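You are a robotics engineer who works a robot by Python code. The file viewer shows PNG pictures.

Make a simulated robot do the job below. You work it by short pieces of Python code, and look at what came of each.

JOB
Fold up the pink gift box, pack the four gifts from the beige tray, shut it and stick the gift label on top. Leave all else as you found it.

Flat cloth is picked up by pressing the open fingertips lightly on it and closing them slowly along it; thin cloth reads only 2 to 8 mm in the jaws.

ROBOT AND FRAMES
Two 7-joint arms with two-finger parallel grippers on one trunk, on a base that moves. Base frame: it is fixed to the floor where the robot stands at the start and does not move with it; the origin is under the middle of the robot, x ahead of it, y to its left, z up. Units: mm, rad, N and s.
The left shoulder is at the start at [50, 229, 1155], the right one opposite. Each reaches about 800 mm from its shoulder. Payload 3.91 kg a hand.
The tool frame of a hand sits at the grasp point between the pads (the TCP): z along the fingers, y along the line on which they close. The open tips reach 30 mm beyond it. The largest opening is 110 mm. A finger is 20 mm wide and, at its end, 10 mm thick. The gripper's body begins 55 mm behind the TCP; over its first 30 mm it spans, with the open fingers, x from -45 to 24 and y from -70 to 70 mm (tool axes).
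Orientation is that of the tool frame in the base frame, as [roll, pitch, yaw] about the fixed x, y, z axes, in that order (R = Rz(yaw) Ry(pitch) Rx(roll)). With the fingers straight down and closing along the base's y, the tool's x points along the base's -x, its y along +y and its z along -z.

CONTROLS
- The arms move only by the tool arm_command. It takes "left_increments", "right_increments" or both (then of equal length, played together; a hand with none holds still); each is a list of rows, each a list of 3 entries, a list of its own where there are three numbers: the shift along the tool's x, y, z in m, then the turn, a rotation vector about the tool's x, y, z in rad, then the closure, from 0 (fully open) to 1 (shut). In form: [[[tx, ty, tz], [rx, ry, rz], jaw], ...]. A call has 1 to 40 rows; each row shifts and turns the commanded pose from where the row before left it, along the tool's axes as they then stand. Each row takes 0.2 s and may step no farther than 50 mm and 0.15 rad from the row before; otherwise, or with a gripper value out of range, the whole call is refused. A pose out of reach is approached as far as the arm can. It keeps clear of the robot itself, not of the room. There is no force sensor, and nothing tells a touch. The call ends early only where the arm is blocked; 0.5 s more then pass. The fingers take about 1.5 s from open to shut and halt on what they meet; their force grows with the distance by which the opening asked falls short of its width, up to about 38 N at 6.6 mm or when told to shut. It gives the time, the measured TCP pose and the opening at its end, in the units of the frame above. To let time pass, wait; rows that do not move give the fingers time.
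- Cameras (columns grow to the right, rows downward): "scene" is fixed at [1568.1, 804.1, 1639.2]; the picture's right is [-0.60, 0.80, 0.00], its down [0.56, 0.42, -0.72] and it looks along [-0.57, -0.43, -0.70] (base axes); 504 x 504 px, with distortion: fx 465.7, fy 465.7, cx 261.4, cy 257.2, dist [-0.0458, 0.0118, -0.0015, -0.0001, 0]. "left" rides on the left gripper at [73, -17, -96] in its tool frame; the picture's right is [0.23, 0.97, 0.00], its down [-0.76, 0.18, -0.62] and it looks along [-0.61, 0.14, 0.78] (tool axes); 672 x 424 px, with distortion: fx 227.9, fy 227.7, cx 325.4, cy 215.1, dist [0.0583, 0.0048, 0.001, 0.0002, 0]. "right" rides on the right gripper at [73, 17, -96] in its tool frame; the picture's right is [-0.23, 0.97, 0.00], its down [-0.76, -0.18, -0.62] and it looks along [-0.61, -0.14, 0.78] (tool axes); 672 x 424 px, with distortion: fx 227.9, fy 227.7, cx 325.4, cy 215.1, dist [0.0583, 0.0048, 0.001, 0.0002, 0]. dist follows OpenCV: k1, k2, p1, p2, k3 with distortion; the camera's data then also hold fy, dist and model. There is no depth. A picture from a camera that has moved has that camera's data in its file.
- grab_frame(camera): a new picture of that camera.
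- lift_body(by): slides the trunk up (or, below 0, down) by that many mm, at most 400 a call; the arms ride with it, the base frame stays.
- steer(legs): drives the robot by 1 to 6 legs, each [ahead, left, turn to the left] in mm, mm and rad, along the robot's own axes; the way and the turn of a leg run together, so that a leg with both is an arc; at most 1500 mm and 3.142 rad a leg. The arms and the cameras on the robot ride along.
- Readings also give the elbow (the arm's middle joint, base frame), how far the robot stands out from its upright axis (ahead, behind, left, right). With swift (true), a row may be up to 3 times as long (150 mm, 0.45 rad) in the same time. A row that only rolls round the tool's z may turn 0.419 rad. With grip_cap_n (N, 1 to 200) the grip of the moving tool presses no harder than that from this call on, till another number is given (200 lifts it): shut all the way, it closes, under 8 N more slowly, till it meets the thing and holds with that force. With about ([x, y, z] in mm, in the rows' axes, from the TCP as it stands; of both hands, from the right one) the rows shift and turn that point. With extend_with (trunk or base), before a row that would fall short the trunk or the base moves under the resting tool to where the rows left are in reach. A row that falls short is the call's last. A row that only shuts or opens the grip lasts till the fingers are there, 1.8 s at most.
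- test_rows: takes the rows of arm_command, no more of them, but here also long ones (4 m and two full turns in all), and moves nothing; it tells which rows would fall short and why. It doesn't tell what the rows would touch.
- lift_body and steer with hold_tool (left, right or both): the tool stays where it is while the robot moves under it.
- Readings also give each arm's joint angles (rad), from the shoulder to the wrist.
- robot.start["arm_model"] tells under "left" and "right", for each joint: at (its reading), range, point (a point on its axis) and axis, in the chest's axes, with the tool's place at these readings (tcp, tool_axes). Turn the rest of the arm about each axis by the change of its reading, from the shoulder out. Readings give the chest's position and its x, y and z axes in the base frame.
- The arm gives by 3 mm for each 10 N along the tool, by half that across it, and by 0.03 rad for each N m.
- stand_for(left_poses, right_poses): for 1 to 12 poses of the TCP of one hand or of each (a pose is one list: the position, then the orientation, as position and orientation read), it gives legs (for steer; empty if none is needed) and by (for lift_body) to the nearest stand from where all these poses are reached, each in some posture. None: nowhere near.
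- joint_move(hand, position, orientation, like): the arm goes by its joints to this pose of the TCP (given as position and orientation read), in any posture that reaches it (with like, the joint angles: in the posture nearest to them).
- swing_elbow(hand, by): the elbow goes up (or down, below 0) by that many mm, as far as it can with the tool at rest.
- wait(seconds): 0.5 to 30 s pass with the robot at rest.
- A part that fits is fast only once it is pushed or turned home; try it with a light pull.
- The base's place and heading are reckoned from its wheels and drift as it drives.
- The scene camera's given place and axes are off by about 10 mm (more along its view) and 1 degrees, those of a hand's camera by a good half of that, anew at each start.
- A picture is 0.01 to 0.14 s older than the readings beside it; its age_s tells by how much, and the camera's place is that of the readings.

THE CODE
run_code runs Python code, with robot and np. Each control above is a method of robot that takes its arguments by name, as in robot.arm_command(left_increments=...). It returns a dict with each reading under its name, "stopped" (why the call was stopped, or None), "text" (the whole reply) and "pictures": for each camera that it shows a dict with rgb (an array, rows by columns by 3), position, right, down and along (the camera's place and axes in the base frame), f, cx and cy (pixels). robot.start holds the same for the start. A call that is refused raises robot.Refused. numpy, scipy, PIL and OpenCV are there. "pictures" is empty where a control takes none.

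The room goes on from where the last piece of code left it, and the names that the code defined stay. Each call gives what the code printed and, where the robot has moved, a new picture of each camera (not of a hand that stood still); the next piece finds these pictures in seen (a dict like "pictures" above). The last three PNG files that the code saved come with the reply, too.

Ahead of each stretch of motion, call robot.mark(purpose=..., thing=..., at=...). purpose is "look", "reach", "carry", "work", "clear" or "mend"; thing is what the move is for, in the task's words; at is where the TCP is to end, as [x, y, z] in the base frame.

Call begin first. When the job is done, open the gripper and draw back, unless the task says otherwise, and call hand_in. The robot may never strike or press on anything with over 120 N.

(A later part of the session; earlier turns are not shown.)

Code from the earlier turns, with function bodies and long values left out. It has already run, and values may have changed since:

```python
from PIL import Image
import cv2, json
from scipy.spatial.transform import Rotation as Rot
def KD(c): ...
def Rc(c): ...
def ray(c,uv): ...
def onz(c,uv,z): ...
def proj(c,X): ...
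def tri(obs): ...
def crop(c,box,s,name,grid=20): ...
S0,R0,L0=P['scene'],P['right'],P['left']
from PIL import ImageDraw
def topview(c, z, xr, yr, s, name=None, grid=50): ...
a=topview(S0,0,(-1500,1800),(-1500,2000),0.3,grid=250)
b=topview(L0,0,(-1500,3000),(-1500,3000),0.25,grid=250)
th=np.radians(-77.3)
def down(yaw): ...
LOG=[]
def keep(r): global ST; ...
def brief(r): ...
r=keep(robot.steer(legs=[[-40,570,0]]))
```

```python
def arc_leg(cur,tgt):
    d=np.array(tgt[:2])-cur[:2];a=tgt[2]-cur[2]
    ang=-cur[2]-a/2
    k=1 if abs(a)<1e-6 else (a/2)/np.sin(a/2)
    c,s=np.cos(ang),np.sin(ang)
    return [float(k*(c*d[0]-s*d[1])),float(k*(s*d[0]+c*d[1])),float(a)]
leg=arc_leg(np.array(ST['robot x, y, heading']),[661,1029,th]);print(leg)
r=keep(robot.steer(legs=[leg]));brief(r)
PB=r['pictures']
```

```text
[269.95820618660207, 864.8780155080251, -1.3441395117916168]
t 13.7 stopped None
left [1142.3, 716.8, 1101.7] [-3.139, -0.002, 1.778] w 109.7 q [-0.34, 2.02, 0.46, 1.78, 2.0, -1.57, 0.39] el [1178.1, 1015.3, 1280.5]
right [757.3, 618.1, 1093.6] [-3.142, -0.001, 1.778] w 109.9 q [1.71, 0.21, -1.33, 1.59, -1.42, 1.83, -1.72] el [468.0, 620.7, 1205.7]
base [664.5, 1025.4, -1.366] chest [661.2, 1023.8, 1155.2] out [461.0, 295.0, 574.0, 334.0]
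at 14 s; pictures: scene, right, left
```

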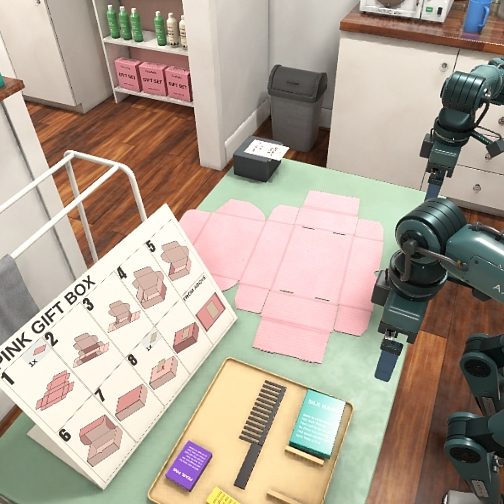

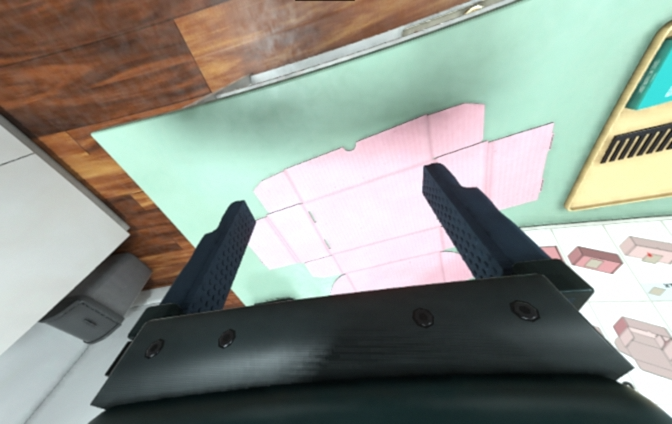

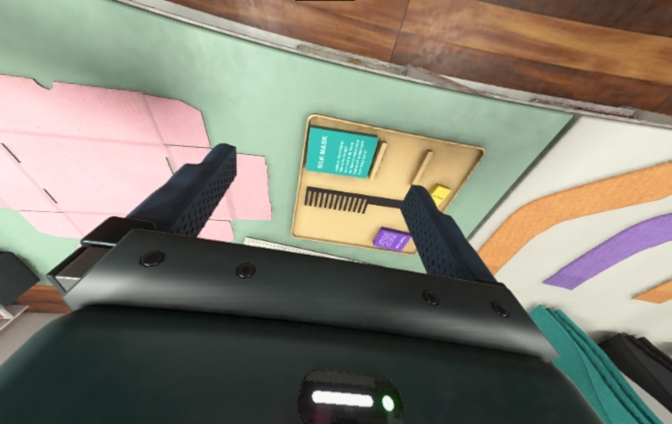

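```python
crop(PB['right'],(230,80,580,310),4.5,'a.png')
crop(PB['left'],(0,60,300,260),5,'b.png')
crop(PB['left'],(280,100,500,270),6,'c.png')
```

```text
Traceback (most recent call last):
  File "code9", line 2, in <module>
    crop(PB['right'],(230,80,580,310),4.5,'a.png')
         ~~^^^^^^^^^
KeyError: 'right'
at 14 s; pictures: none, as the robot has not moved
```

```python
PB=dict(seen);STB=ST
for k,v in PB.items(): print(k,v['position'],v['age_s'])
crop(PB['right'],(230,80,580,310),4.5,'a.png')
crop(PB['left'],(0,60,300,260),5,'b.png')
crop(PB['left'],(280,100,500,270),6,'c.png')
```

```text
scene [1568.1  804.1 1639.2] 0.048
right [ 758.7  691.8 1190.7] 0.045
left [1109.2  783.3 1197.6] 0.026
at 14 s; pictures: a.png, b.png, c.png
```

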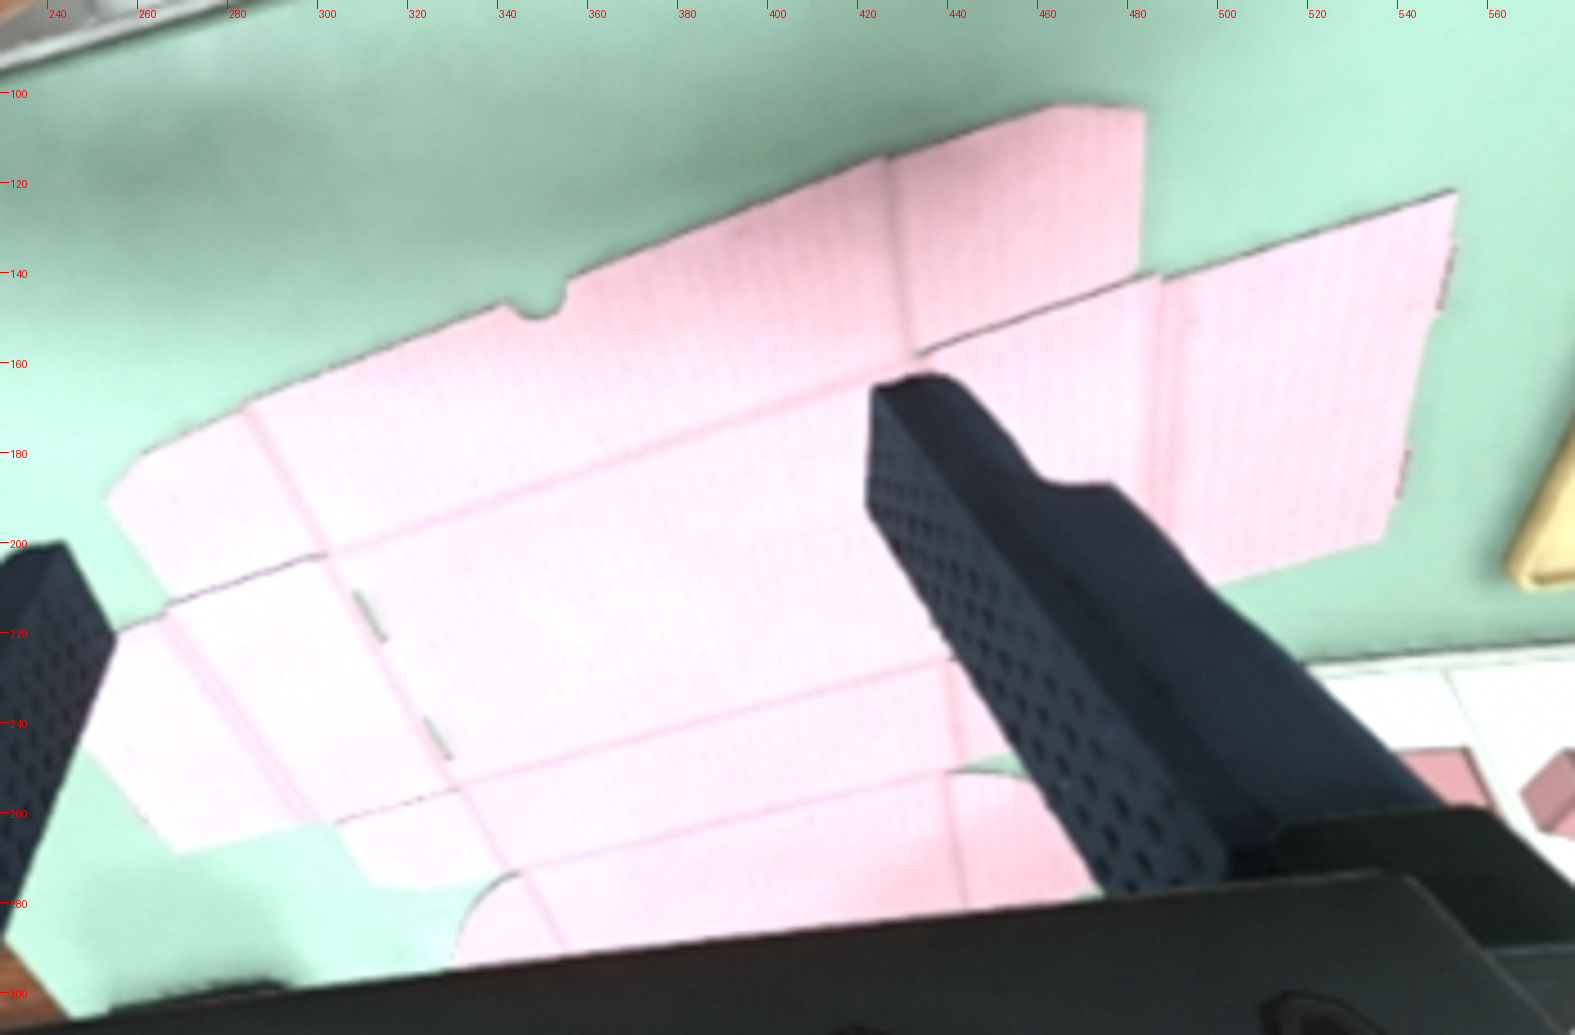

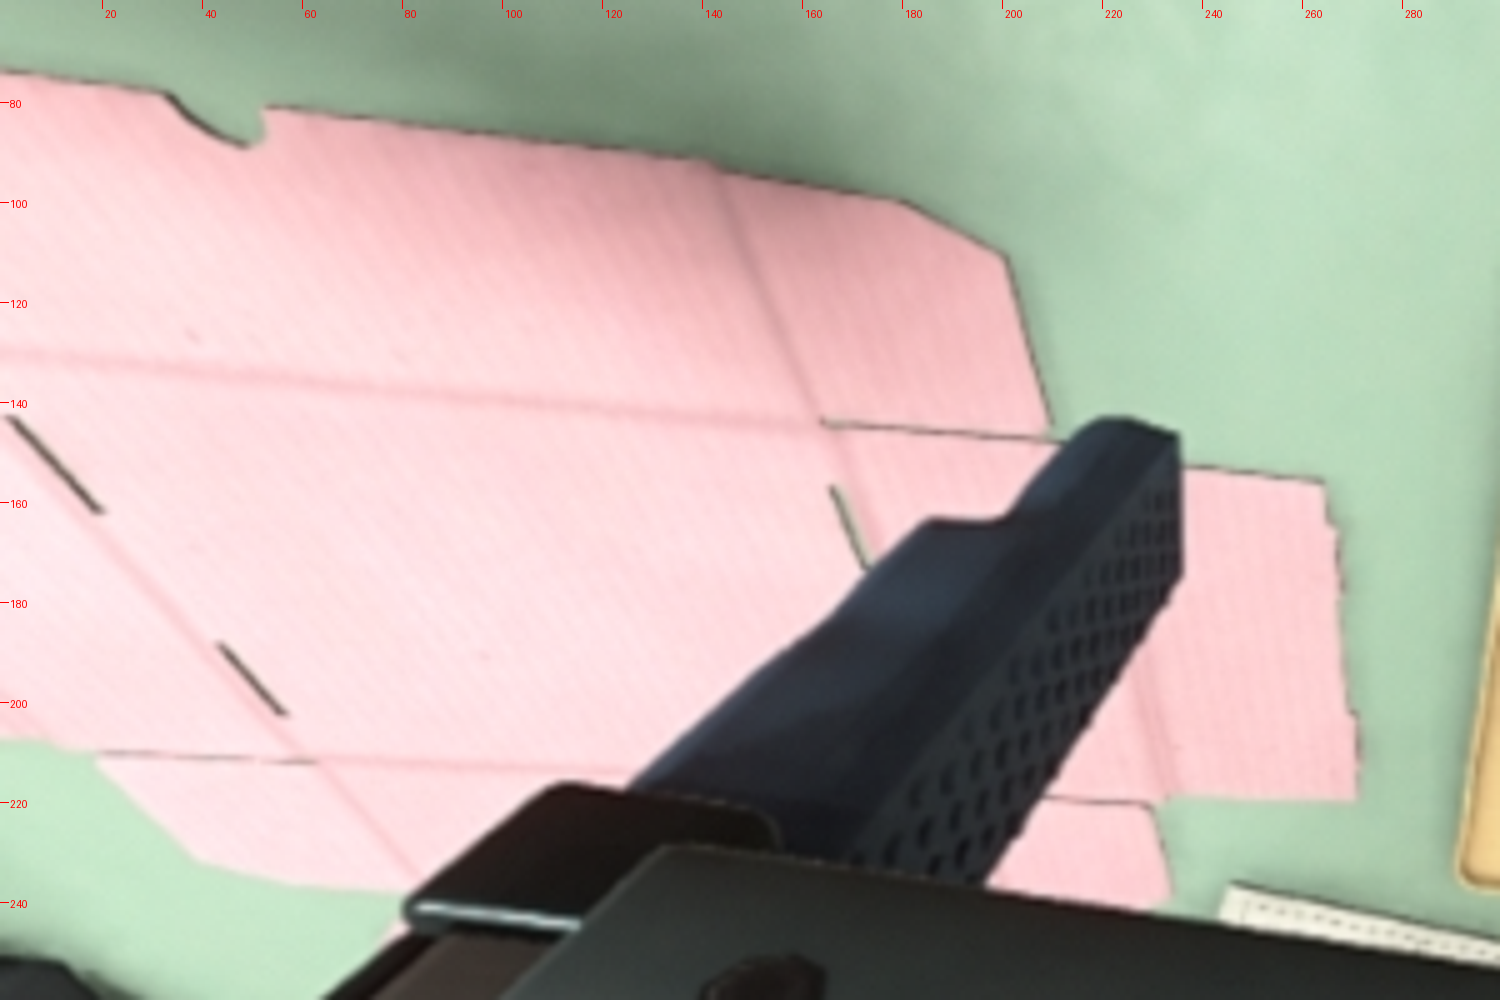

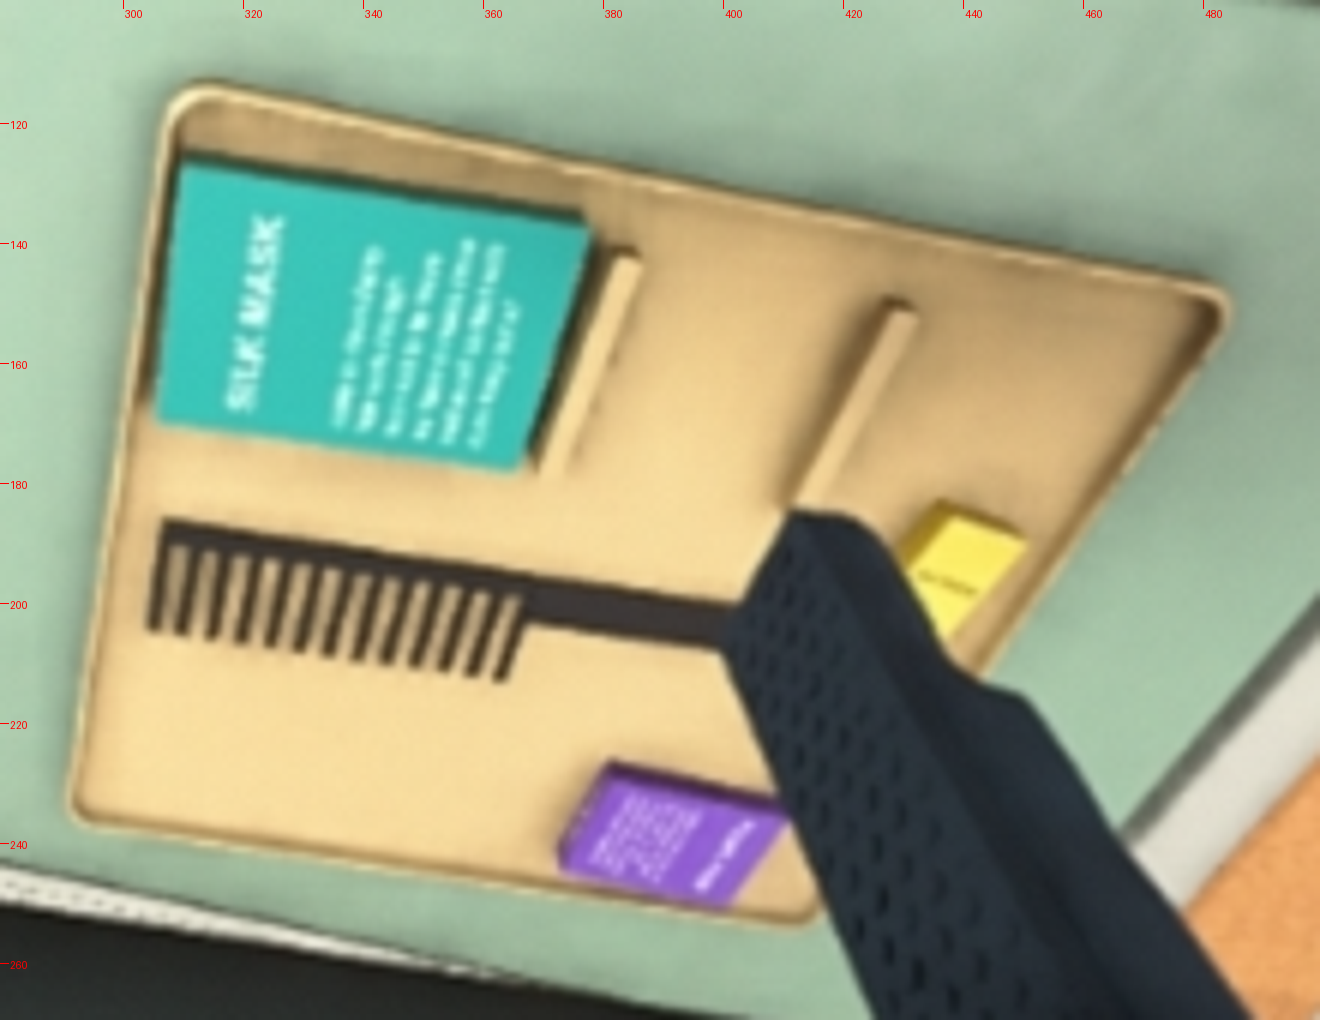

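```python
from scipy.optimize import least_squares
def Rt(st,h): return Rot.from_euler('xyz',st[h+'_orientation']).as_matrix()
def px(o,s,d): return {k:np.array([o[0]+v[0]/s-.5,o[1]+v[1]/s-.5]) for k,v in d.items()}
# key: (name, sx, sy)  sx=-1 front ; sy=+1 left
oRB=px((230,80),4.5,{('ct',-1,1):(1057,104),('cs',-1,1):(1146,108),('wt',-1,1):(888,155),('ce',-1,1):(915,356),('ic',-1,1):(1458,190),('ic',1,1):(1385,538),
 ('ct',-1,-1):(143,455),('cs',-1,-1):(106,497),('wt',-1,-1):(247,402),('ce',-1,-1):(327,555),('so',-1,-1):(357,591),('si',-1,-1):(386,642),('si',1,-1):(427,717),('so',1,-1):(451,759),('ce',1,-1):(459,789),('ic',1,-1):(180,853),('no',-1,-1):(505,303),('no',-1,1):(568,279)})
oLB=px((0,60),5,{('no',-1,-1):(165,93),('no',-1,1):(264,106),('wt',-1,1):(716,165),('ct',-1,1):(902,201),('cs',-1,1):(1005,255),('ce',-1,1):(821,423),('ic',-1,1):(1324,482),('ic',1,1):(1356,799),
 ('so',-1,-1):(10,416),('si',-1,-1):(101,513),('si',1,-1):(220,644),('so',1,-1):(286,714),('so',-1,1):(833,486),('ce',1,-1):(318,762),('cs',1,1):(1171,895)})
oS=px((160,120),5,{('ic',-1,-1):(998,392),('ic',1,-1):(748,353),('ce',-1,-1):(973,573),('cs',-1,-1):(1100,508),('ct',-1,-1):(1118,540),('wt',-1,-1):(1114,606),('no',-1,-1):(1097,755),('no',-1,1):(1090,783),('wt',-1,1):(1061,960),('ct',-1,1):(1040,1042),('cs',-1,1):(1002,1080),('ce',-1,1):(893,921),('ic',-1,1):(806,1217),('ic',1,1):(463,1135),('ce',1,1):(548,850),('ce',1,-1):(673,522),
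 ('so',-1,-1):(925,573),('si',-1,-1):(866,563),('si',1,-1):(772,547),('so',1,-1):(713,535),('so',-1,1):(847,904),('si',-1,1):(776,888),('si',1,1):(667,864),('so',1,1):(599,851),('cs',1,1):(384,942),('ct',1,1):(372,900),('cs',1,-1):(600,425),('ct',1,-1):(566,447)})
oR0=px((300,100),4,{('ic',-1,-1):(1189,130),('ic',1,-1):(730,323),('ce',-1,-1):(1198,420),('cs',-1,-1):(1423,222),('ct',-1,-1):(1465,255),('wt',-1,-1):(1458,342),('no',-1,-1):(1420,512),('no',-1,1):(1412,538),('wt',-1,1):(1385,665),('ct',-1,1):(1360,720),('cs',-1,1):(1326,746),('ce',-1,1):(1187,708),('so',-1,-1):(1128,451),('si',-1,-1):(1037,480),('ic',-1,1):(1170,842)})
oL0=px((0,80),3.5,{('ic',-1,-1):(1040,347),('ce',-1,-1):(1098,555),('cs',-1,-1):(1175,463),('ct',-1,-1):(1201,492),('wt',-1,-1):(1214,548),('so',-1,-1):(1067,567),('si',-1,-1):(1020,571)})
fR=px((230,80),4.5,{(1,1):(874,387),(-1,1):(866,505),(1,-1):(65,542),(-1,-1):(117,635)})
fL=px((0,60),5,{(1,-1):(1180,433),(-1,-1):(1184,576)});fL.update(px((280,100),6,{(1,1):(790,510),(-1,1):(718,645)}))
names={'ct':(152,175),'cs':(138,192),'wt':(155,120),'ce':(81,122),'ic':(77,284),'so':(57,118),'si':(27,118),'no':(155,12)}
NK=list(names)
def adj(c,d):
    # d: rotvec (cam axes) and shift (cam axes)
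    R=Rc(c);c2=dict(c);R2=Rot.from_rotvec(d[:3]).as_matrix().T@R
    c2['right'],c2['down'],c2['along']=R2;c2['position']=np.array(c['position'])+R.T@d[3:6];return c2
def R2(a): return np.array([[np.cos(a),-np.sin(a),0],[np.sin(a),np.cos(a),0],[0,0,1]])
def resid(p,show=False):
    dR,dL,dS=p[0:6],p[6:12],p[12:18];z=p[18];pose0=p[19:22];poseB=p[22:25];sh=p[25:41].reshape(-1,2);fx,fz=p[41:43]
    out=[]
    for nm,c,o,ps in[('RB',adj(PB['right'],dR),oRB,poseB),('LB',adj(PB['left'],dL),oLB,poseB),('S',adj(S0,dS),oS,pose0),('R0',adj(R0,dR),oR0,pose0),('L0',adj(L0,dL),oL0,pose0)]:
        X=np.array([[k[1]*sh[NK.index(k[0])][0],k[2]*sh[NK.index(k[0])][1],0] for k in o])@R2(ps[2]).T+[ps[0],ps[1],z]
        e=proj(c,X)-np.array(list(o.values()));out.append(e.ravel()/0.5)
        if show: print(nm,np.sqrt((e**2).mean()).round(2),np.abs(e).max().round(2))
    for h,f,d in(('right',fR,dR),('left',fL,dL)):
        X=np.array([[k[0]*fx,k[1]*55,fz] for k in f])@Rt(STB,h).T+STB[h+'_position']
        e=proj(adj(PB[h],d),X)-np.array(list(f.values()));out.append(e.ravel()/1.0)
        if show: print(h,e.ravel())
    out+= [dR[:3]/.01,dR[3:]/4,dL[:3]/.01,dL[3:]/4,dS[:3]/.017,dS[3:]/10,(poseB-pose0)/[25,25,.03],[(fx-10)/1,(fz-30)/1]]
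    return np.concatenate(out)
p0=np.r_[np.zeros(18),830,830,417,-1.22,830,417,-1.22,np.array(list(names.values())).ravel(),10,30]
sol=least_squares(resid,p0,loss='soft_l1',x_scale='jac');p=sol.x;resid(p,True)
cov=np.linalg.inv(sol.jac.T@sol.jac);sd=np.sqrt(np.diag(cov))
with np.printoptions(precision=4):
    print(p[:6],p[6:12],p[12:18],sep='\n');print('z',p[18],sd[18],p[19:22],p[22:25],sd[22:25]);print(dict(zip(NK,p[25:41].reshape(-1,2).round(1).tolist())),p[41:])
CAL={'right':p[:6].copy(),'left':p[6:12].copy(),'scene':p[12:18].copy()};pfit=p.copy()
```

```text
RB 0.35 1.02
LB 0.43 1.25
S 0.36 0.94
R0 0.31 0.71
L0 0.41 0.68
right [-0.3 -0.5  0.1  0.1  0.  -0.2  0.2  0.8]
left [ 0.1  0.3 -0.2 -0.5  0.2  0.1 -0.1 -0.2]
[ 0.0068  0.0055 -0.0111 -4.1276 -8.6043  1.2947]
[-0.0018 -0.0034 -0.0037  2.6066  1.9278 -1.5626]
[-0.0063 -0.0086  0.007   3.9167  0.6656  6.4412]
z 820.2432153220311 1.6391070073645446 [839.7757 415.9732  -1.2126] [847.2427 411.2791  -1.2014] [0.6611 1.3524 0.0031]
{'ct': [151.6, 169.6], 'cs': [138.9, 194.4], 'wt': [156.1, 120.2], 'ce': [80.8, 121.2], 'ic': [73.0, 283.6], 'so': [58.0, 116.6], 'si': [25.6, 116.7], 'no': [156.7, 11.0]} [ 9.1879 29.8875]
at 14 s; pictures: none, as the robot has not moved
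```

```python
def cam(pics,k): return adj(pics[k],CAL[k])
e=onz(cam(PB,'right'),[(92,134.5),(300,75),(500,12)],819);print(e)
def planeview(c,O,ex,ey,xr,yr,s,name=None,grid=20):
    # picture up = +ex, left = +ey
    xs=np.arange(xr[1],xr[0],-1/s);ys=np.arange(yr[1],yr[0],-1/s)
    Y,X=np.meshgrid(ys,xs)
    W=np.array(O)+X.reshape(-1,1)*np.array(ex)+Y.reshape(-1,1)*np.array(ey)
    Xc=(W-c['position'])@Rc(c).T
    x=Xc[:,0]/Xc[:,2];y=Xc[:,1]/Xc[:,2];k=c['dist'];r2=x*x+y*y
    f=1+k[0]*r2+k[1]*r2*r2
    u=(x*f+2*k[2]*x*y+k[3]*(r2+2*x*x))*c['f']+c['cx'];v=(y*f+k[2]*(r2+2*y*y)+2*k[3]*x*y)*c['fy']+c['cy']
    u[Xc[:,2]<0]=-10
    im=cv2.remap(c['rgb'],u.reshape(X.shape).astype('f4'),v.reshape(X.shape).astype('f4'),cv2.INTER_CUBIC)
    im=Image.fromarray(im);d=ImageDraw.Draw(im)
    if grid:
        for x in range(int(np.ceil(xr[0]/grid))*grid,int(xr[1]),grid):
            r=(xr[1]-x)*s;d.line([0,r,10,r],fill='blue');d.text((12,r-5),str(x),fill='blue')
            for y in range(int(np.ceil(yr[0]/grid))*grid,int(yr[1]),grid):
                cc=(yr[1]-y)*s;d.point([cc,r],fill='blue');d.line([cc-1,r,cc+1,r],fill='blue');d.line([cc,r-1,cc,r+1],fill='blue')
        for y in range(int(np.ceil(yr[0]/grid))*grid,int(yr[1]),grid):
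            cc=(yr[1]-y)*s;d.line([cc,0,cc,10],fill='blue');d.text((cc-8,12),str(y),fill='blue')
    if name: im.save(name)
    return im
B0=R2(pfit[21]);BB=R2(pfit[24])
planeview(adj(S0,CAL['scene']),[pfit[19],pfit[20],pfit[18]],B0[:,0],B0[:,1],(-180,420),(-320,320),2.2,'a.png')
T=R2(th)
a=planeview(cam(PB,'right'),[664.5,1025.4,819],T[:,0],T[:,1],(300,900),(-500,700),1.2,grid=50)
b=planeview(cam(PB,'left'),[664.5,1025.4,819],T[:,0],T[:,1],(300,900),(-500,900),1.1,grid=50)
a.save('b.png');b.save('c.png')
```

```text
[[397.  570.7 819. ]
 [718.8 652.4 819. ]
 [953.9 704.6 819. ]]
at 14 s; pictures: a.png, b.png, c.png
```

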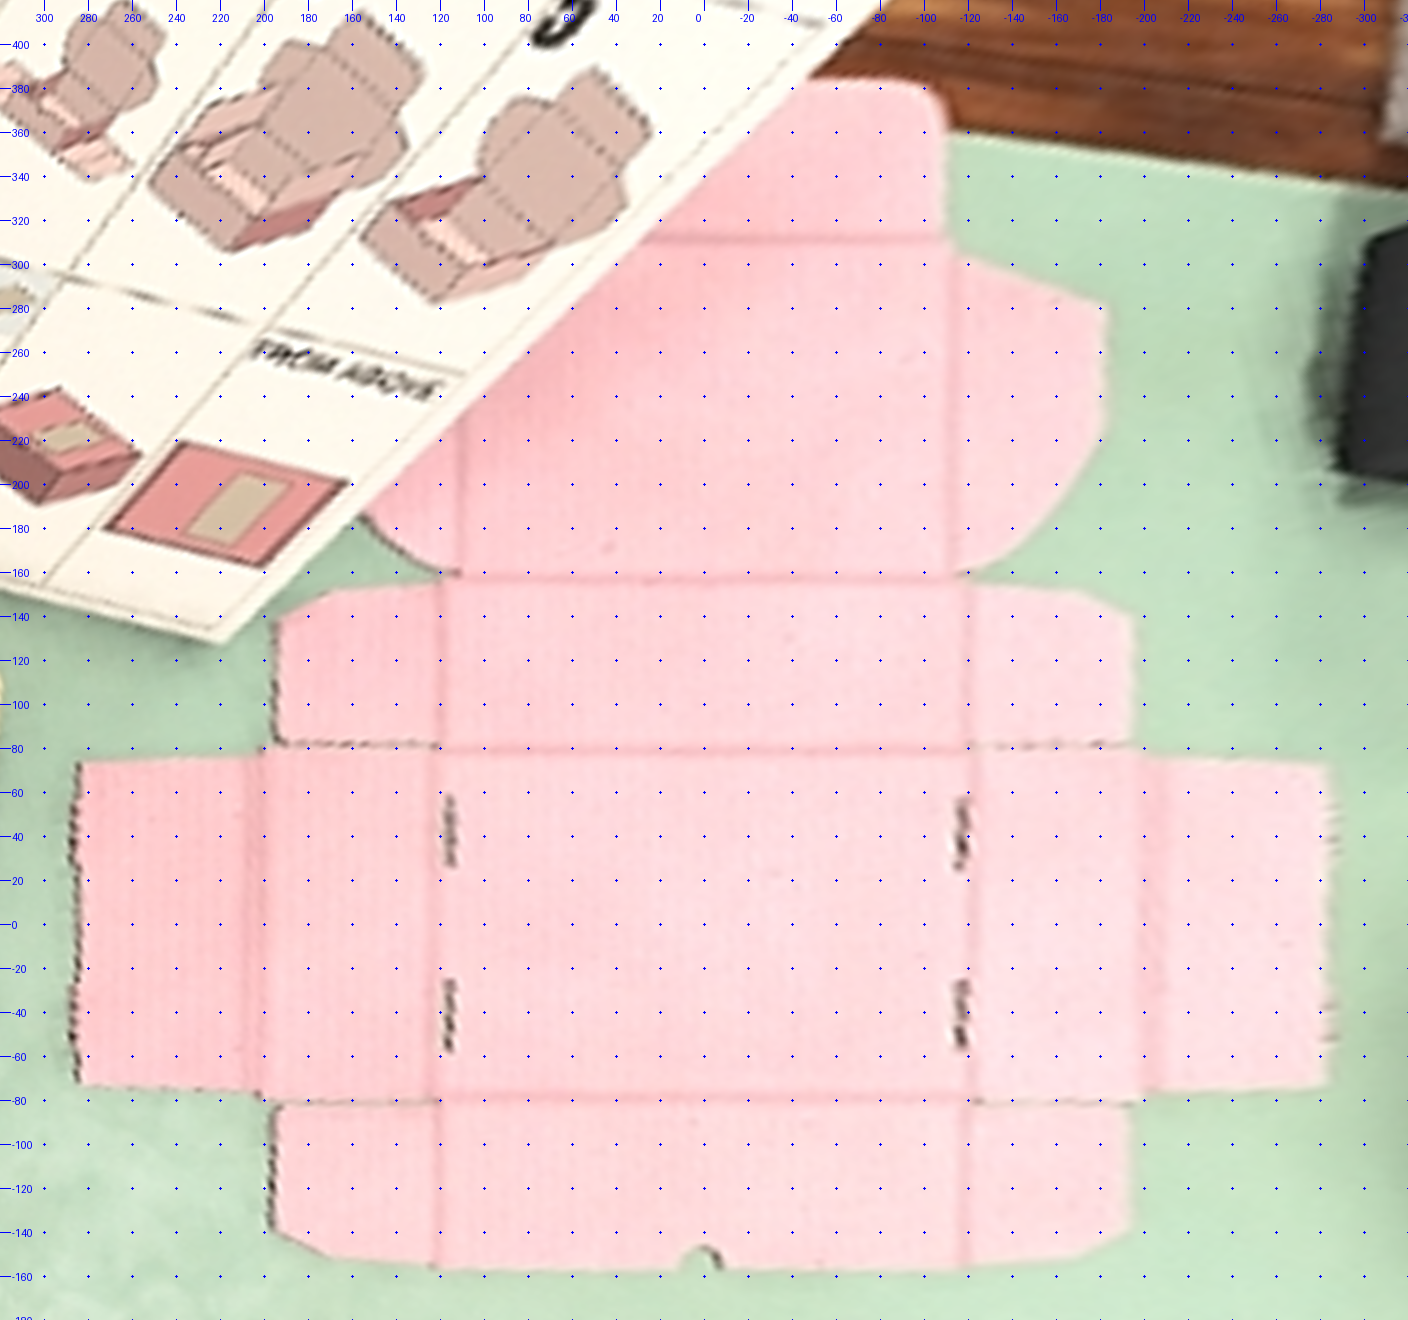

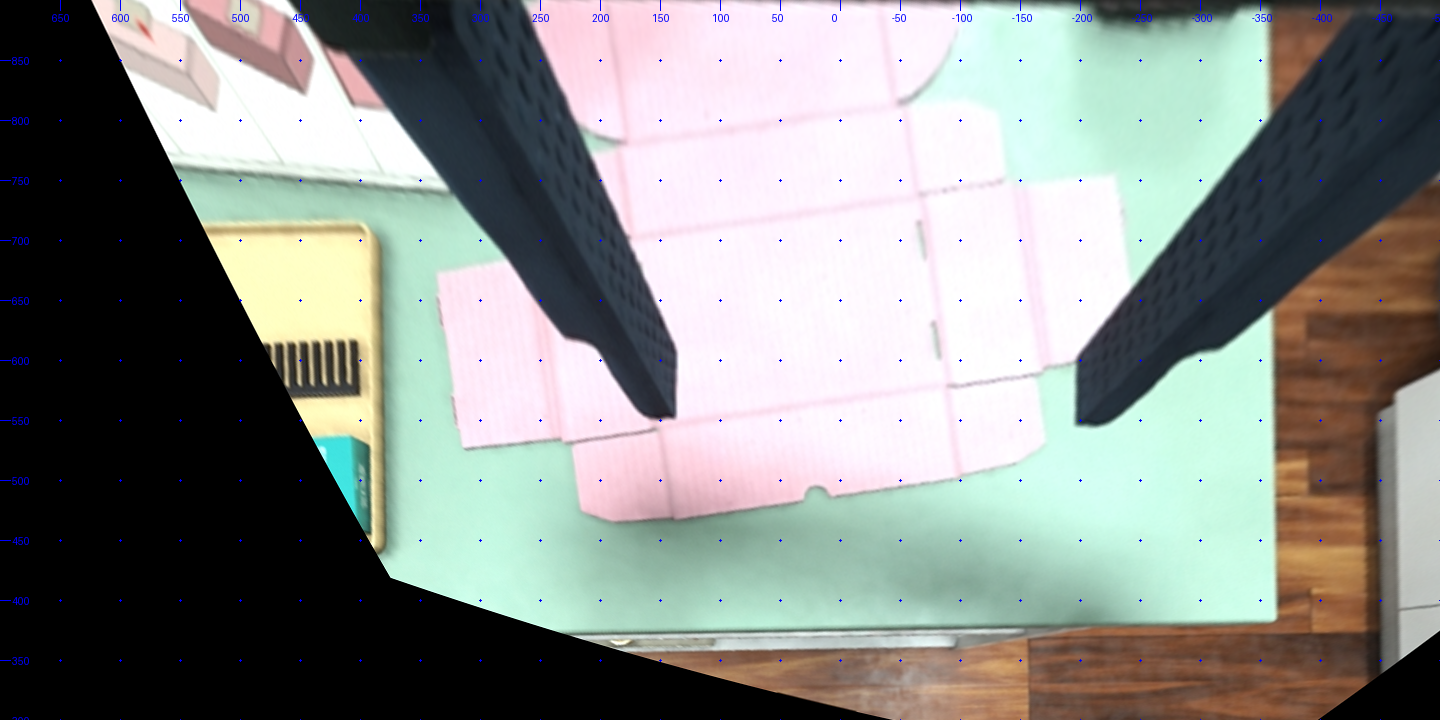

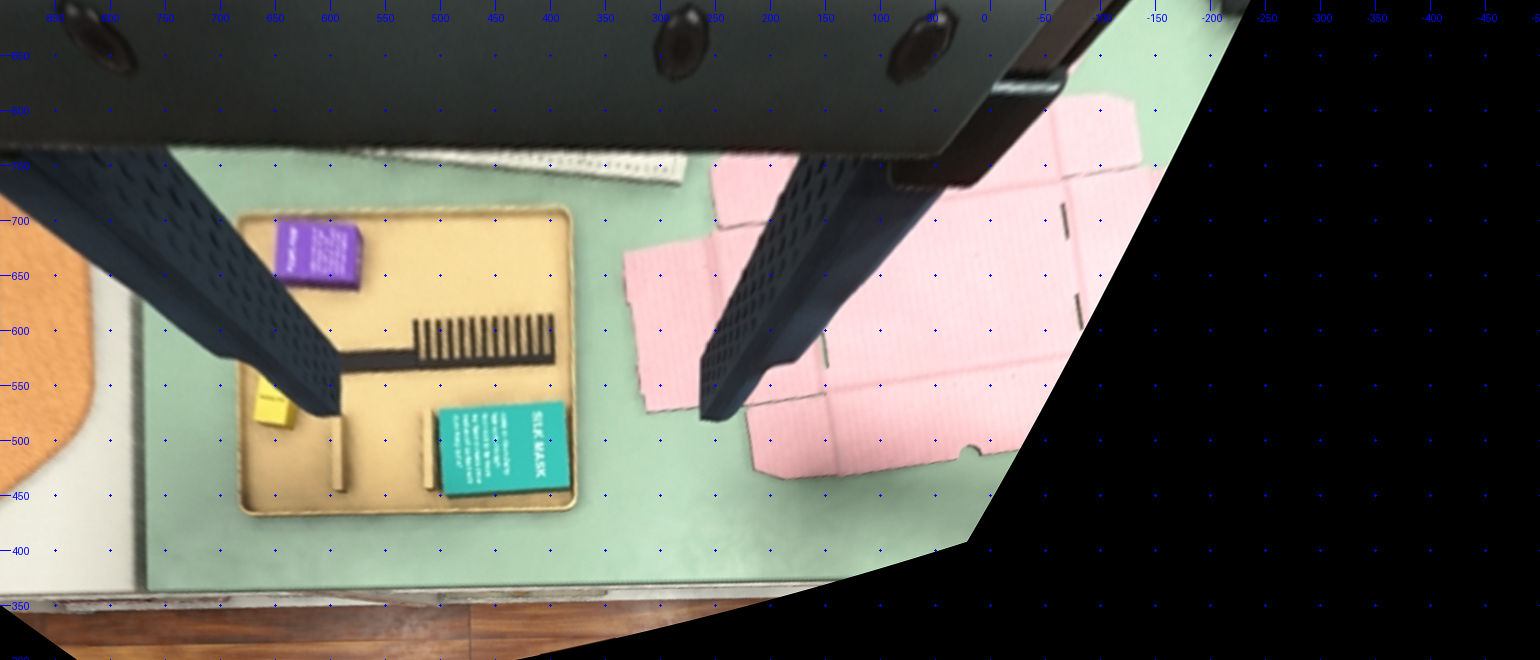

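```python
lib=r'''
import numpy as np, cv2
from scipy.spatial.transform import Rotation as Rot, Slerp
from scipy.interpolate import PchipInterpolator
from PIL import Image, ImageDraw
D2R=np.pi/180
def Rx(a): return Rot.from_rotvec([a*D2R,0,0]).as_matrix()
def Ry(a): return Rot.from_rotvec([0,a*D2R,0]).as_matrix()
def Rz(a): return Rot.from_rotvec([0,0,a*D2R]).as_matrix()
def TF(R=np.eye(3),p=(0,0,0)):
    T=np.eye(4);T[:3,:3]=R;T[:3,3]=p;return T
def ap(T,X): return np.array(X,float)@T[:3,:3].T+T[:3,3]
inv=np.linalg.inv
def hinge(p,ax,a):
    R=Rot.from_rotvec(np.array(ax,float)*a*D2R).as_matrix();p=np.array(p,float);return TF(R,p-R@p)
DOWN=np.diag([-1.,1,-1])
def ori(az,tilt,roll=0):
    # fingers point towards azimuth az (deg), tilt from straight down; roll about the tool z
    return Rz(az)@Ry(-tilt)@DOWN@Rz(roll)
def tip(p,R,off=(0,0,30)):
    # pose whose tool point off lies at p
    return TF(R,np.array(p,float)-R@np.array(off,float))
# ---- blank (box frame: x to the back, y left, z up; z=0 table)
TH=1.6
def blank(a):
    g=lambda k:a.get(k,0);z=TH/2;P={}
    def poly(T,pts): return ap(T,[[x,y,z] for x,y in pts])
    I=np.eye(4)
    P['base']=poly(I,[(-79,-123),(79,-123),(79,123),(-79,123)])
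    F=hinge((-79,0,z),(0,1,0),g('F'));B=hinge((79,0,z),(0,-1,0),g('B'))
    P['F']=poly(F,[(-79,-120),(-157,-120),(-157,-11),(-147,0),(-157,11),(-157,120),(-79,120)])
    P['B']=poly(B,[(79,-120),(157.5,-120),(157.5,120),(79,120)])
    L=B@hinge((157.5,0,z),(0,-1,0),g('L'));P['L']=poly(L,[(157.5,-112),(311.5,-112),(311.5,112),(157.5,112)])
    K=L@hinge((311.5,0,z),(0,-1,0),g('T'));P['T']=poly(K,[(311.5,-110),(365,-110),(380,-103),(385,-88),(385,88),(380,103),(365,110),(311.5,110)])
    for s,n in((1,'l'),(-1,'r')):
        for sx,M,k in((-1,F,'eF'),(1,B,'eB')):
            P[k+n]=poly(M@hinge((0,s*120,z),(s,0,0),g(k+n)),[(sx*x,s*y) for x,y in[(82,120),(82,194.5),(139,194.5),(151.6,169.6),(156,120)]])
        P['D'+n]=poly(L@hinge((0,s*112,z),(s,0,0),g('D'+n)),[(x,s*y) for x,y in[(159,112),(164,130),(180,152),(205,172),(230,182),(281,184),(305,112)]])
        S=hinge((0,s*123,z),(s,0,0),g('S'+n));P['S'+n]=poly(S,[(-79,s*123),(-79,s*200.5),(79,s*200.5),(79,s*123)])
        Rm=S@hinge((0,s*200.5,z),(s,0,0),g('I'+n)/2);In=Rm@hinge((0,s*207.3,z),(s,0,0),g('I'+n)/2)
        P['I'+n]=poly(In,[(-76,s*207.3),(-73,s*283.6),(73,s*283.6),(76,s*207.3)])
    return P
def sample(poly,d=4):
    o=poly[0];e1=poly[1]-o;e1/=np.linalg.norm(e1);n=np.cross(e1,poly[-1]-o);n/=np.linalg.norm(n);e2=np.cross(n,e1)
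    q=np.c_[(poly-o)@e1,(poly-o)@e2];out=[]
    for i in range(len(q)):
        a,b=q[i],q[(i+1)%len(q)];k=max(2,int(np.linalg.norm(b-a)/d*2));out.append(a+(b-a)*np.linspace(0,1,k)[:,None])
    U,V=np.meshgrid(np.arange(q[:,0].min(),q[:,0].max(),d),np.arange(q[:,1].min(),q[:,1].max(),d));G=np.c_[U.ravel(),V.ravel()]
    ins=np.zeros(len(G),bool)
    for i in range(len(q)):
        a,b=q[i],q[i-1]
        with np.errstate(all='ignore'): ins^=((a[1]>G[:,1])!=(b[1]>G[:,1]))&(G[:,0]<(b[0]-a[0])*(G[:,1]-a[1])/(b[1]-a[1])+a[0])
    out.append(G[ins]);Q=np.vstack(out);return o+Q[:,:1]*e1+Q[:,1:]*e2
def handboxes(h,w):
    s=1 if h=='right' else -1;B={}
    for sg,n in((1,'f+'),(-1,'f-')):
        for k,t,z0,z1 in(('t',10,5,30),('r',15,-55,5)):
            y=sorted([sg*w/2,sg*(w/2+t)]);B[n+k]=((-10,y[0],z0),(10,y[1],z1))
    B['body']=((-45,-70,-85),(24,70,-55));B['body2']=((-48,-62,-125),(35,62,-85));B['wrist']=((-48,-48,-235),(48,48,-125))
    B['cam']=((35,s*12-28,-135),(95,s*12+28,-82))
    return B
def boxdist(X,b):
    lo,hi=np.array(b[0]),np.array(b[1]);q=np.maximum(lo-X,X-hi)
    return np.linalg.norm(np.maximum(q,0),axis=1)+np.minimum(q.max(1),0)
def corners(b): return np.array([[b[i][0],b[j][1],b[k][2]] for i in(0,1) for j in(0,1) for k in(0,1)],float)
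def boxpts(b,d=8):
    ax=[np.linspace(b[0][i],b[1][i],max(2,int((b[1][i]-b[0][i])/d)+1)) for i in range(3)]
    G=np.stack(np.meshgrid(*ax),-1).reshape(-1,3);return G[boxdist(G,b)>-1e-6]
def near(h,T,w,polys,lim=8,solids={}):
    Ti=inv(T);out={};HB=handboxes(h,w)
    for k,pl in polys.items():
        X=ap(Ti,sample(pl))
        for n,b in HB.items():
            d=boxdist(X,b).min()
            if d<lim: out[n+':'+k]=round(float(d),1)
    for k,sb in solids.items():
        for n,b in HB.items():
            d=boxdist(ap(T,boxpts(b)),sb).min()
            if d<lim: out[n+':'+k]=round(float(d),1)
    return out
def handhand(Tl,wl,Tr,wr):
    X=ap(inv(Tr)@Tl,np.vstack([boxpts(b) for b in handboxes('left',wl).values()]))
    return round(float(min(boxdist(X,b).min() for b in handboxes('right',wr).values())),1)
'''
open('lib.py','w').write(lib);exec(lib)
AM=robot.start['arm_model']
def fk(h,q,allj=False):
    m=AM[h];T=np.eye(4);pts=[];axs=[]
    for i in range(7):
        ax=np.array(m['axis'][i]);ax=ax/np.linalg.norm(ax)
        pts.append(ap(T,m['point'][i]));axs.append(T[:3,:3]@ax)
        T=T@hinge(m['point'][i],ax,(q[i]-m['at'][i])/D2R)
    E=T@TF(np.array(m['tool_axes']).T,m['tcp'])
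    return (E,np.array(pts),np.array(axs)) if allj else E
def chest(st): return TF(np.array(st['chest axes']).T,st['chest position'])
def meas(st,h): return TF(Rt(st,h),st[h+'_position'])
print(np.round(inv(chest(ST))@meas(ST,'left')-fk('left',ST['left_joint angles']),3), ST['chest axes'])
# table frame
thW=-76.3
WO=np.array([664.5,1025.4,0])+R2(th)@[377,0,0];WO[2]=818.6
W=TF(Rz(thW),WO)
BX=inv(W)@TF(R2(pfit[24]),[pfit[22],pfit[23],WO[2]]);print('box in W',BX[:3,3],np.degrees(np.arctan2(BX[1,0],BX[0,0])))
print('chest in W',(inv(W)@chest(ST))[:3,3])
def draw(c,polys=None,hands=(),box=None,s=3,name='a.png',T=None,col=(0,0,255),segs=()):
    H,Wd=c['rgb'].shape[:2];box=box or (0,0,Wd,H)
    im=crop(c,box,s,name);d=ImageDraw.Draw(im);T=W if T is None else T
    def line(a,b,col):
        X=a+(b-a)*np.linspace(0,1,12)[:,None];Xc=(X-c['position'])@Rc(c).T
        ok=(Xc[:,2]>10)&(np.hypot(Xc[:,0],Xc[:,1])<2.2*Xc[:,2])
        if ok.sum()<2: return
        u=(proj(c,X[ok])+.5-box[:2])*s;d.line([tuple(x) for x in u],fill=col)
    for pl in (polys or {}).values():
        X=ap(T,pl)
        for i in range(len(X)): line(X[i-1],X[i],col)
    for a,b in segs: line(ap(T,a),ap(T,b),(255,128,0))
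    for h,Th,w in hands:
        for b in handboxes(h,w).values():
            C=ap(Th,corners(b))
            for i in range(8):
                for j in(1,2,4):
                    if not i&j: line(C[i],C[i|j],(255,255,0))
    im.save(name);return im
draw(cam(PB,'scene'),hands=[(h,meas(ST,h),110) for h in('left','right')],box=(340,40,504,400),s=4);
```

```text
[[ 0.   0.  -0.   0.8]
 [ 0.  -0.  -0.   1.2]
 [ 0.  -0.   0.   0.6]
 [ 0.   0.   0.   0. ]] [[0.2055, -0.9787, 0.0002], [0.9787, 0.2055, 0.0002], [-0.0002, 0.0001, 1.0]]
box in W [263.   38.7   0. ] 7.463796468892814
chest in W [-376.2    3.   336.6]
at 14 s; pictures: a.png
```

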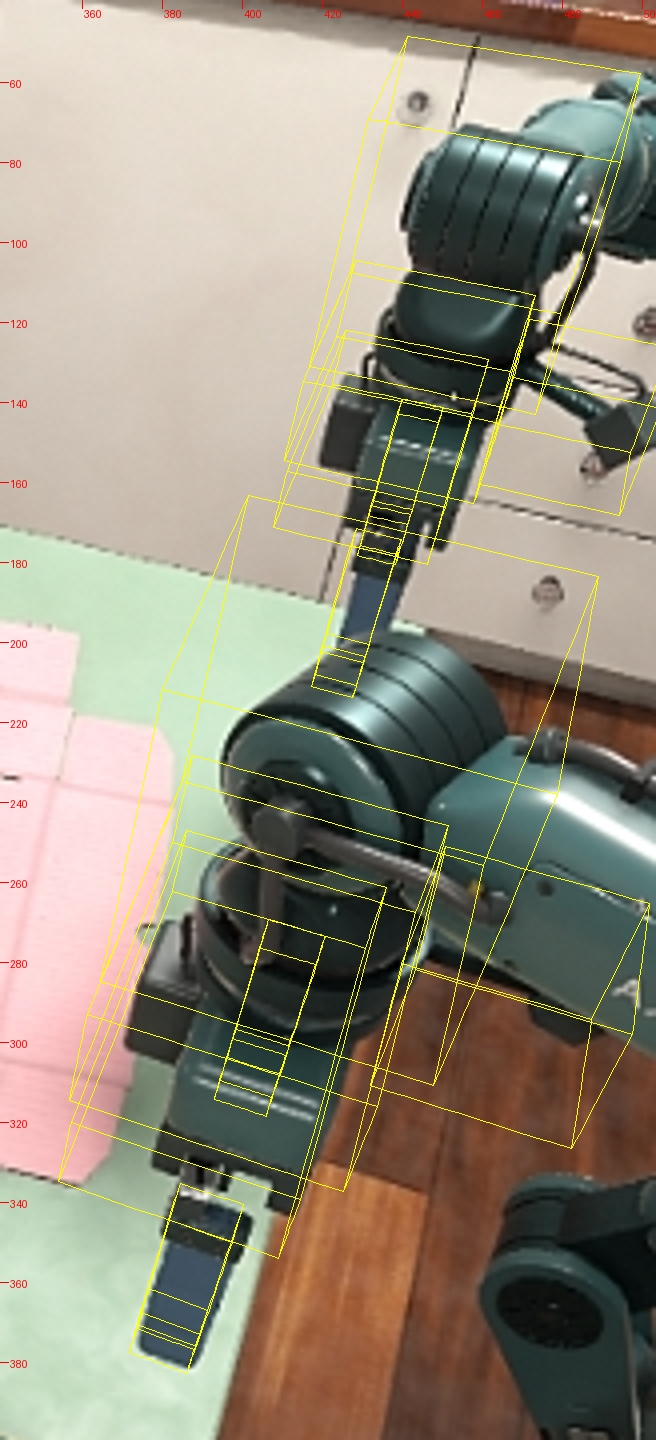

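```python
def handboxes(h,w):
    s=1 if h=='right' else -1;B={}
    for sg,n in((1,'f+'),(-1,'f-')):
        for k,t,z0,z1,hx in(('t',10,5,30,10),('r',15,-55,5,10),('c',15,-55,-38,13)):
            y=sorted([sg*w/2,sg*(w/2+t)]);B[n+k]=((-hx,y[0],z0),(hx,y[1],z1))
    B['body']=((-25,-68,-115),(25,68,-55));B['conn']=((-46,-25,-110),(-24,25,-66));B['wrist']=((-44,-44,-232),(44,44,-112))
    B['cam']=((50,s*15-28,-130),(97,s*15+28,-82))
    return B
def jaw(w): return float(np.clip(1-w/110,0,1))
def interp(A,B,t):
    r=Rot.from_matrix(A[:3,:3].T@B[:3,:3]).as_rotvec()
    return TF(A[:3,:3]@Rot.from_rotvec(r*t).as_matrix(),A[:3,3]*(1-t)+B[:3,3]*t)
def pdist(A,B): return np.linalg.norm(A[:3,3]-B[:3,3]),np.linalg.norm(Rot.from_matrix(A[:3,:3].T@B[:3,:3]).as_rotvec())
def path(start,keys,v=40,wr=0.13,ease=True,n=None):
    # start=(T,w); keys=[(T,w[,v])] in W ; returns list of (T,w), one per row
    K=[start]+[k[:2] for k in keys];c=[0]
    for i,k in enumerate(keys):
        d,a=pdist(K[i][0],K[i+1][0]);vv=k[2] if len(k)>2 else v
        c.append(c[-1]+max(d/vv,a/(wr*min(1,vv/15)),abs(K[i][1]-K[i+1][1])/18,1e-3))
    tot=c[-1];N=n or int(np.ceil(tot+(1.0 if ease and tot>2.5 else 0)))
    wt=np.ones(N)
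    if ease and N>3: wt[0]=wt[-1]=0.5
    s=np.cumsum(wt)/wt.sum()*tot;out=[]
    for x in s:
        i=min(np.searchsorted(c,x-1e-9)-1,len(keys)-1);i=max(i,0);t=np.clip((x-c[i])/(c[i+1]-c[i]),0,1)
        out.append((interp(K[i][0],K[i+1][0],t),K[i][1]*(1-t)+K[i+1][1]*t))
    return out
CMD={h:(inv(W)@meas(ST,h),110) for h in('left','right')}
def rows(start,P):
    out=[];A=start
    for T,w in P:
        d=inv(A)@T;out.append([(d[:3,3]/1000).tolist(),Rot.from_matrix(d[:3,:3]).as_rotvec().tolist(),jaw(w)]);A=T
    return out
def pad(Ps):
    N=max(len(p) for p in Ps.values())
    return {h:list(p)+[p[-1]]*(N-len(p)) for h,p in Ps.items()}
def test(**Ps):
    Ps=pad(Ps);r=robot.test_rows(**{h+'_increments':rows(CMD[h][0],p) for h,p in Ps.items()});print(r['text'])
def mW(h): return inv(W)@meas(ST,h)
def go(cap=None,extra={},**Ps):
    Ps=pad(Ps);N=len(next(iter(Ps.values())))
    for i in range(0,N,40):
        kw={h+'_increments':rows(CMD[h][0],p[i:i+40]) for h,p in Ps.items()}
        if cap: kw['grip_cap_n']=cap
        r=keep(robot.arm_command(**kw,**extra))
        for h,p in Ps.items(): CMD[h]=p[i:i+40][-1]
        if r['stopped']: print('STOPPED',r['stopped'],r['text']);break
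    status();return r
def status():
    for h in('left','right'):
        M=mW(h);C=CMD[h][0]
        print(h,'W',M[:3,3],'err',M[:3,3]-C[:3,3],'rot',Rot.from_matrix(M[:3,:3]@C[:3,:3].T).as_rotvec()/D2R,'w',ST[h+'_grip_width'],'q',np.round(ST[h+'_joint angles'],2).tolist())
    print('t',ST['time'],'chest',(inv(W)@chest(ST))[:3,3])
def mark(purpose,thing,T): robot.mark(purpose=purpose,thing=thing,at=[round(float(x),1) for x in (W@T)[:3,3]])
def ikstep(h,q,Tc,it=30):
    rg=np.array(AM[h]['range']);q=np.array(q,float)
    for _ in range(it):
        E,pts,axs=fk(h,q,True)
        e=np.r_[(Tc[:3,3]-E[:3,3])/300,Rot.from_matrix(Tc[:3,:3]@E[:3,:3].T).as_rotvec()]
        J=np.vstack([np.cross(axs,E[:3,3]-pts).T/300,axs.T])
        Jp=J.T@inv(J@J.T+1e-4*np.eye(6));m=.35
        g=np.clip(rg[:,0]+m-q,0,None)-np.clip(q-rg[:,1]+m,0,None)
        dq=Jp@e+(np.eye(7)-Jp@J)@g*.3
        q=np.clip(q+dq*min(1,.3/max(1e-9,np.abs(dq).max())),rg[:,0],rg[:,1])
    E=fk(h,q);return q,pdist(E,Tc)
def simik(h,P,q=None,every=3,C=None):
    q=ST[h+'_joint angles'] if q is None else q;C=inv(chest(ST))@W if C is None else C
    for i,(T,w) in enumerate(P):
        q,e=ikstep(h,q,C@T,8)
        if i%every==0 or i==len(P)-1 or e[0]>3: print(i,np.round(q,2).tolist(),round(e[0],1),round(e[1],2),'el',fk(h,q,True)[1][3].round())
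    return q
EDGE=-41
BT=TF(np.eye(3),(-EDGE,0,0))       # target place of the blank in W
def holder1(z=0,az=-38,tilt=42): return tip((-34.5,15,TH+z),ori(az,tilt),(10,0,30))
H1=holder1();print(ap(H1,[(10,58,30),(10,-58,30)]))
def fork(B,rf=135,yt=-100,dn=0,t=5,roll=None):
    # right hand from the right, lower finger under the lid, camera on the far side
    R=Rx(-t)@np.array([[1,0,0],[0,0,1],[0,-1,0]],float)
    T=tip((79+rf,yt,dn),R,(0,55,30))
    return hinge((79,0,.8),(0,-1,0),B)@T
print(fork(0).round(2))
for B in(0,30,60,90,110,120,130):
    pl=blank({'B':B});print(B,near('left',H1,110,{k:pl[k] for k in('B','L','T','Dl','eBl')},25),near('right',fork(B),110,pl,5),handhand(H1,110,fork(B),110))
```

```text
[[  1.2  60.7   1.6]
 [-70.2 -30.7   1.6]]
[[   1.     0.     0.   214. ]
 [   0.    -0.1    1.  -125.1]
 [   0.    -1.    -0.1   57.4]
 [   0.     0.     0.     1. ]]
0 {} {'f+t:L': -0.2, 'f+t:Dr': -1.2, 'f+r:Dr': -5.9, 'f+c:Dr': -6.0, 'body:Dr': 2.9} 244.3
30 {} {'f+t:L': -0.2, 'f+t:Dr': -1.2, 'f+r:Dr': -5.9, 'f+c:Dr': -6.0, 'body:Dr': 2.9} 222.0
60 {} {'f+t:L': -0.2, 'f+t:Dr': -1.2, 'f+r:Dr': -5.9, 'f+c:Dr': -6.0, 'body:Dr': 2.9} 156.3
90 {} {'f+t:L': -0.2, 'f+t:Dr': -1.2, 'f+r:Dr': -5.9, 'f+c:Dr': -6.0, 'body:Dr': 2.9} 100.1
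110 {} {'f+t:L': -0.2, 'f+t:Dr': -1.2, 'f+r:Dr': -5.9, 'f+c:Dr': -6.0, 'body:Dr': 2.9} 66.4
120 {} {'f+t:L': -0.2, 'f+t:Dr': -1.2, 'f+r:Dr': -5.9, 'f+c:Dr': -6.0, 'body:Dr': 2.9} 53.5
130 {'body:L': 12.9, 'conn:L': 15.2, 'wrist:L': 4.5, 'wrist:T': 3.0, 'body:Dl': 12.9, 'wrist:Dl': 12.9} {'f+t:L': -0.2, 'body:eFr': 0.5, 'f+t:Dr': -1.2, 'f+r:Dr': -5.9, 'f+c:Dr': -6.0, 'body:Dr': 2.9, 'wrist:Ir': -2.8} 51.4
at 14 s; pictures: none, as the robot has not moved
```

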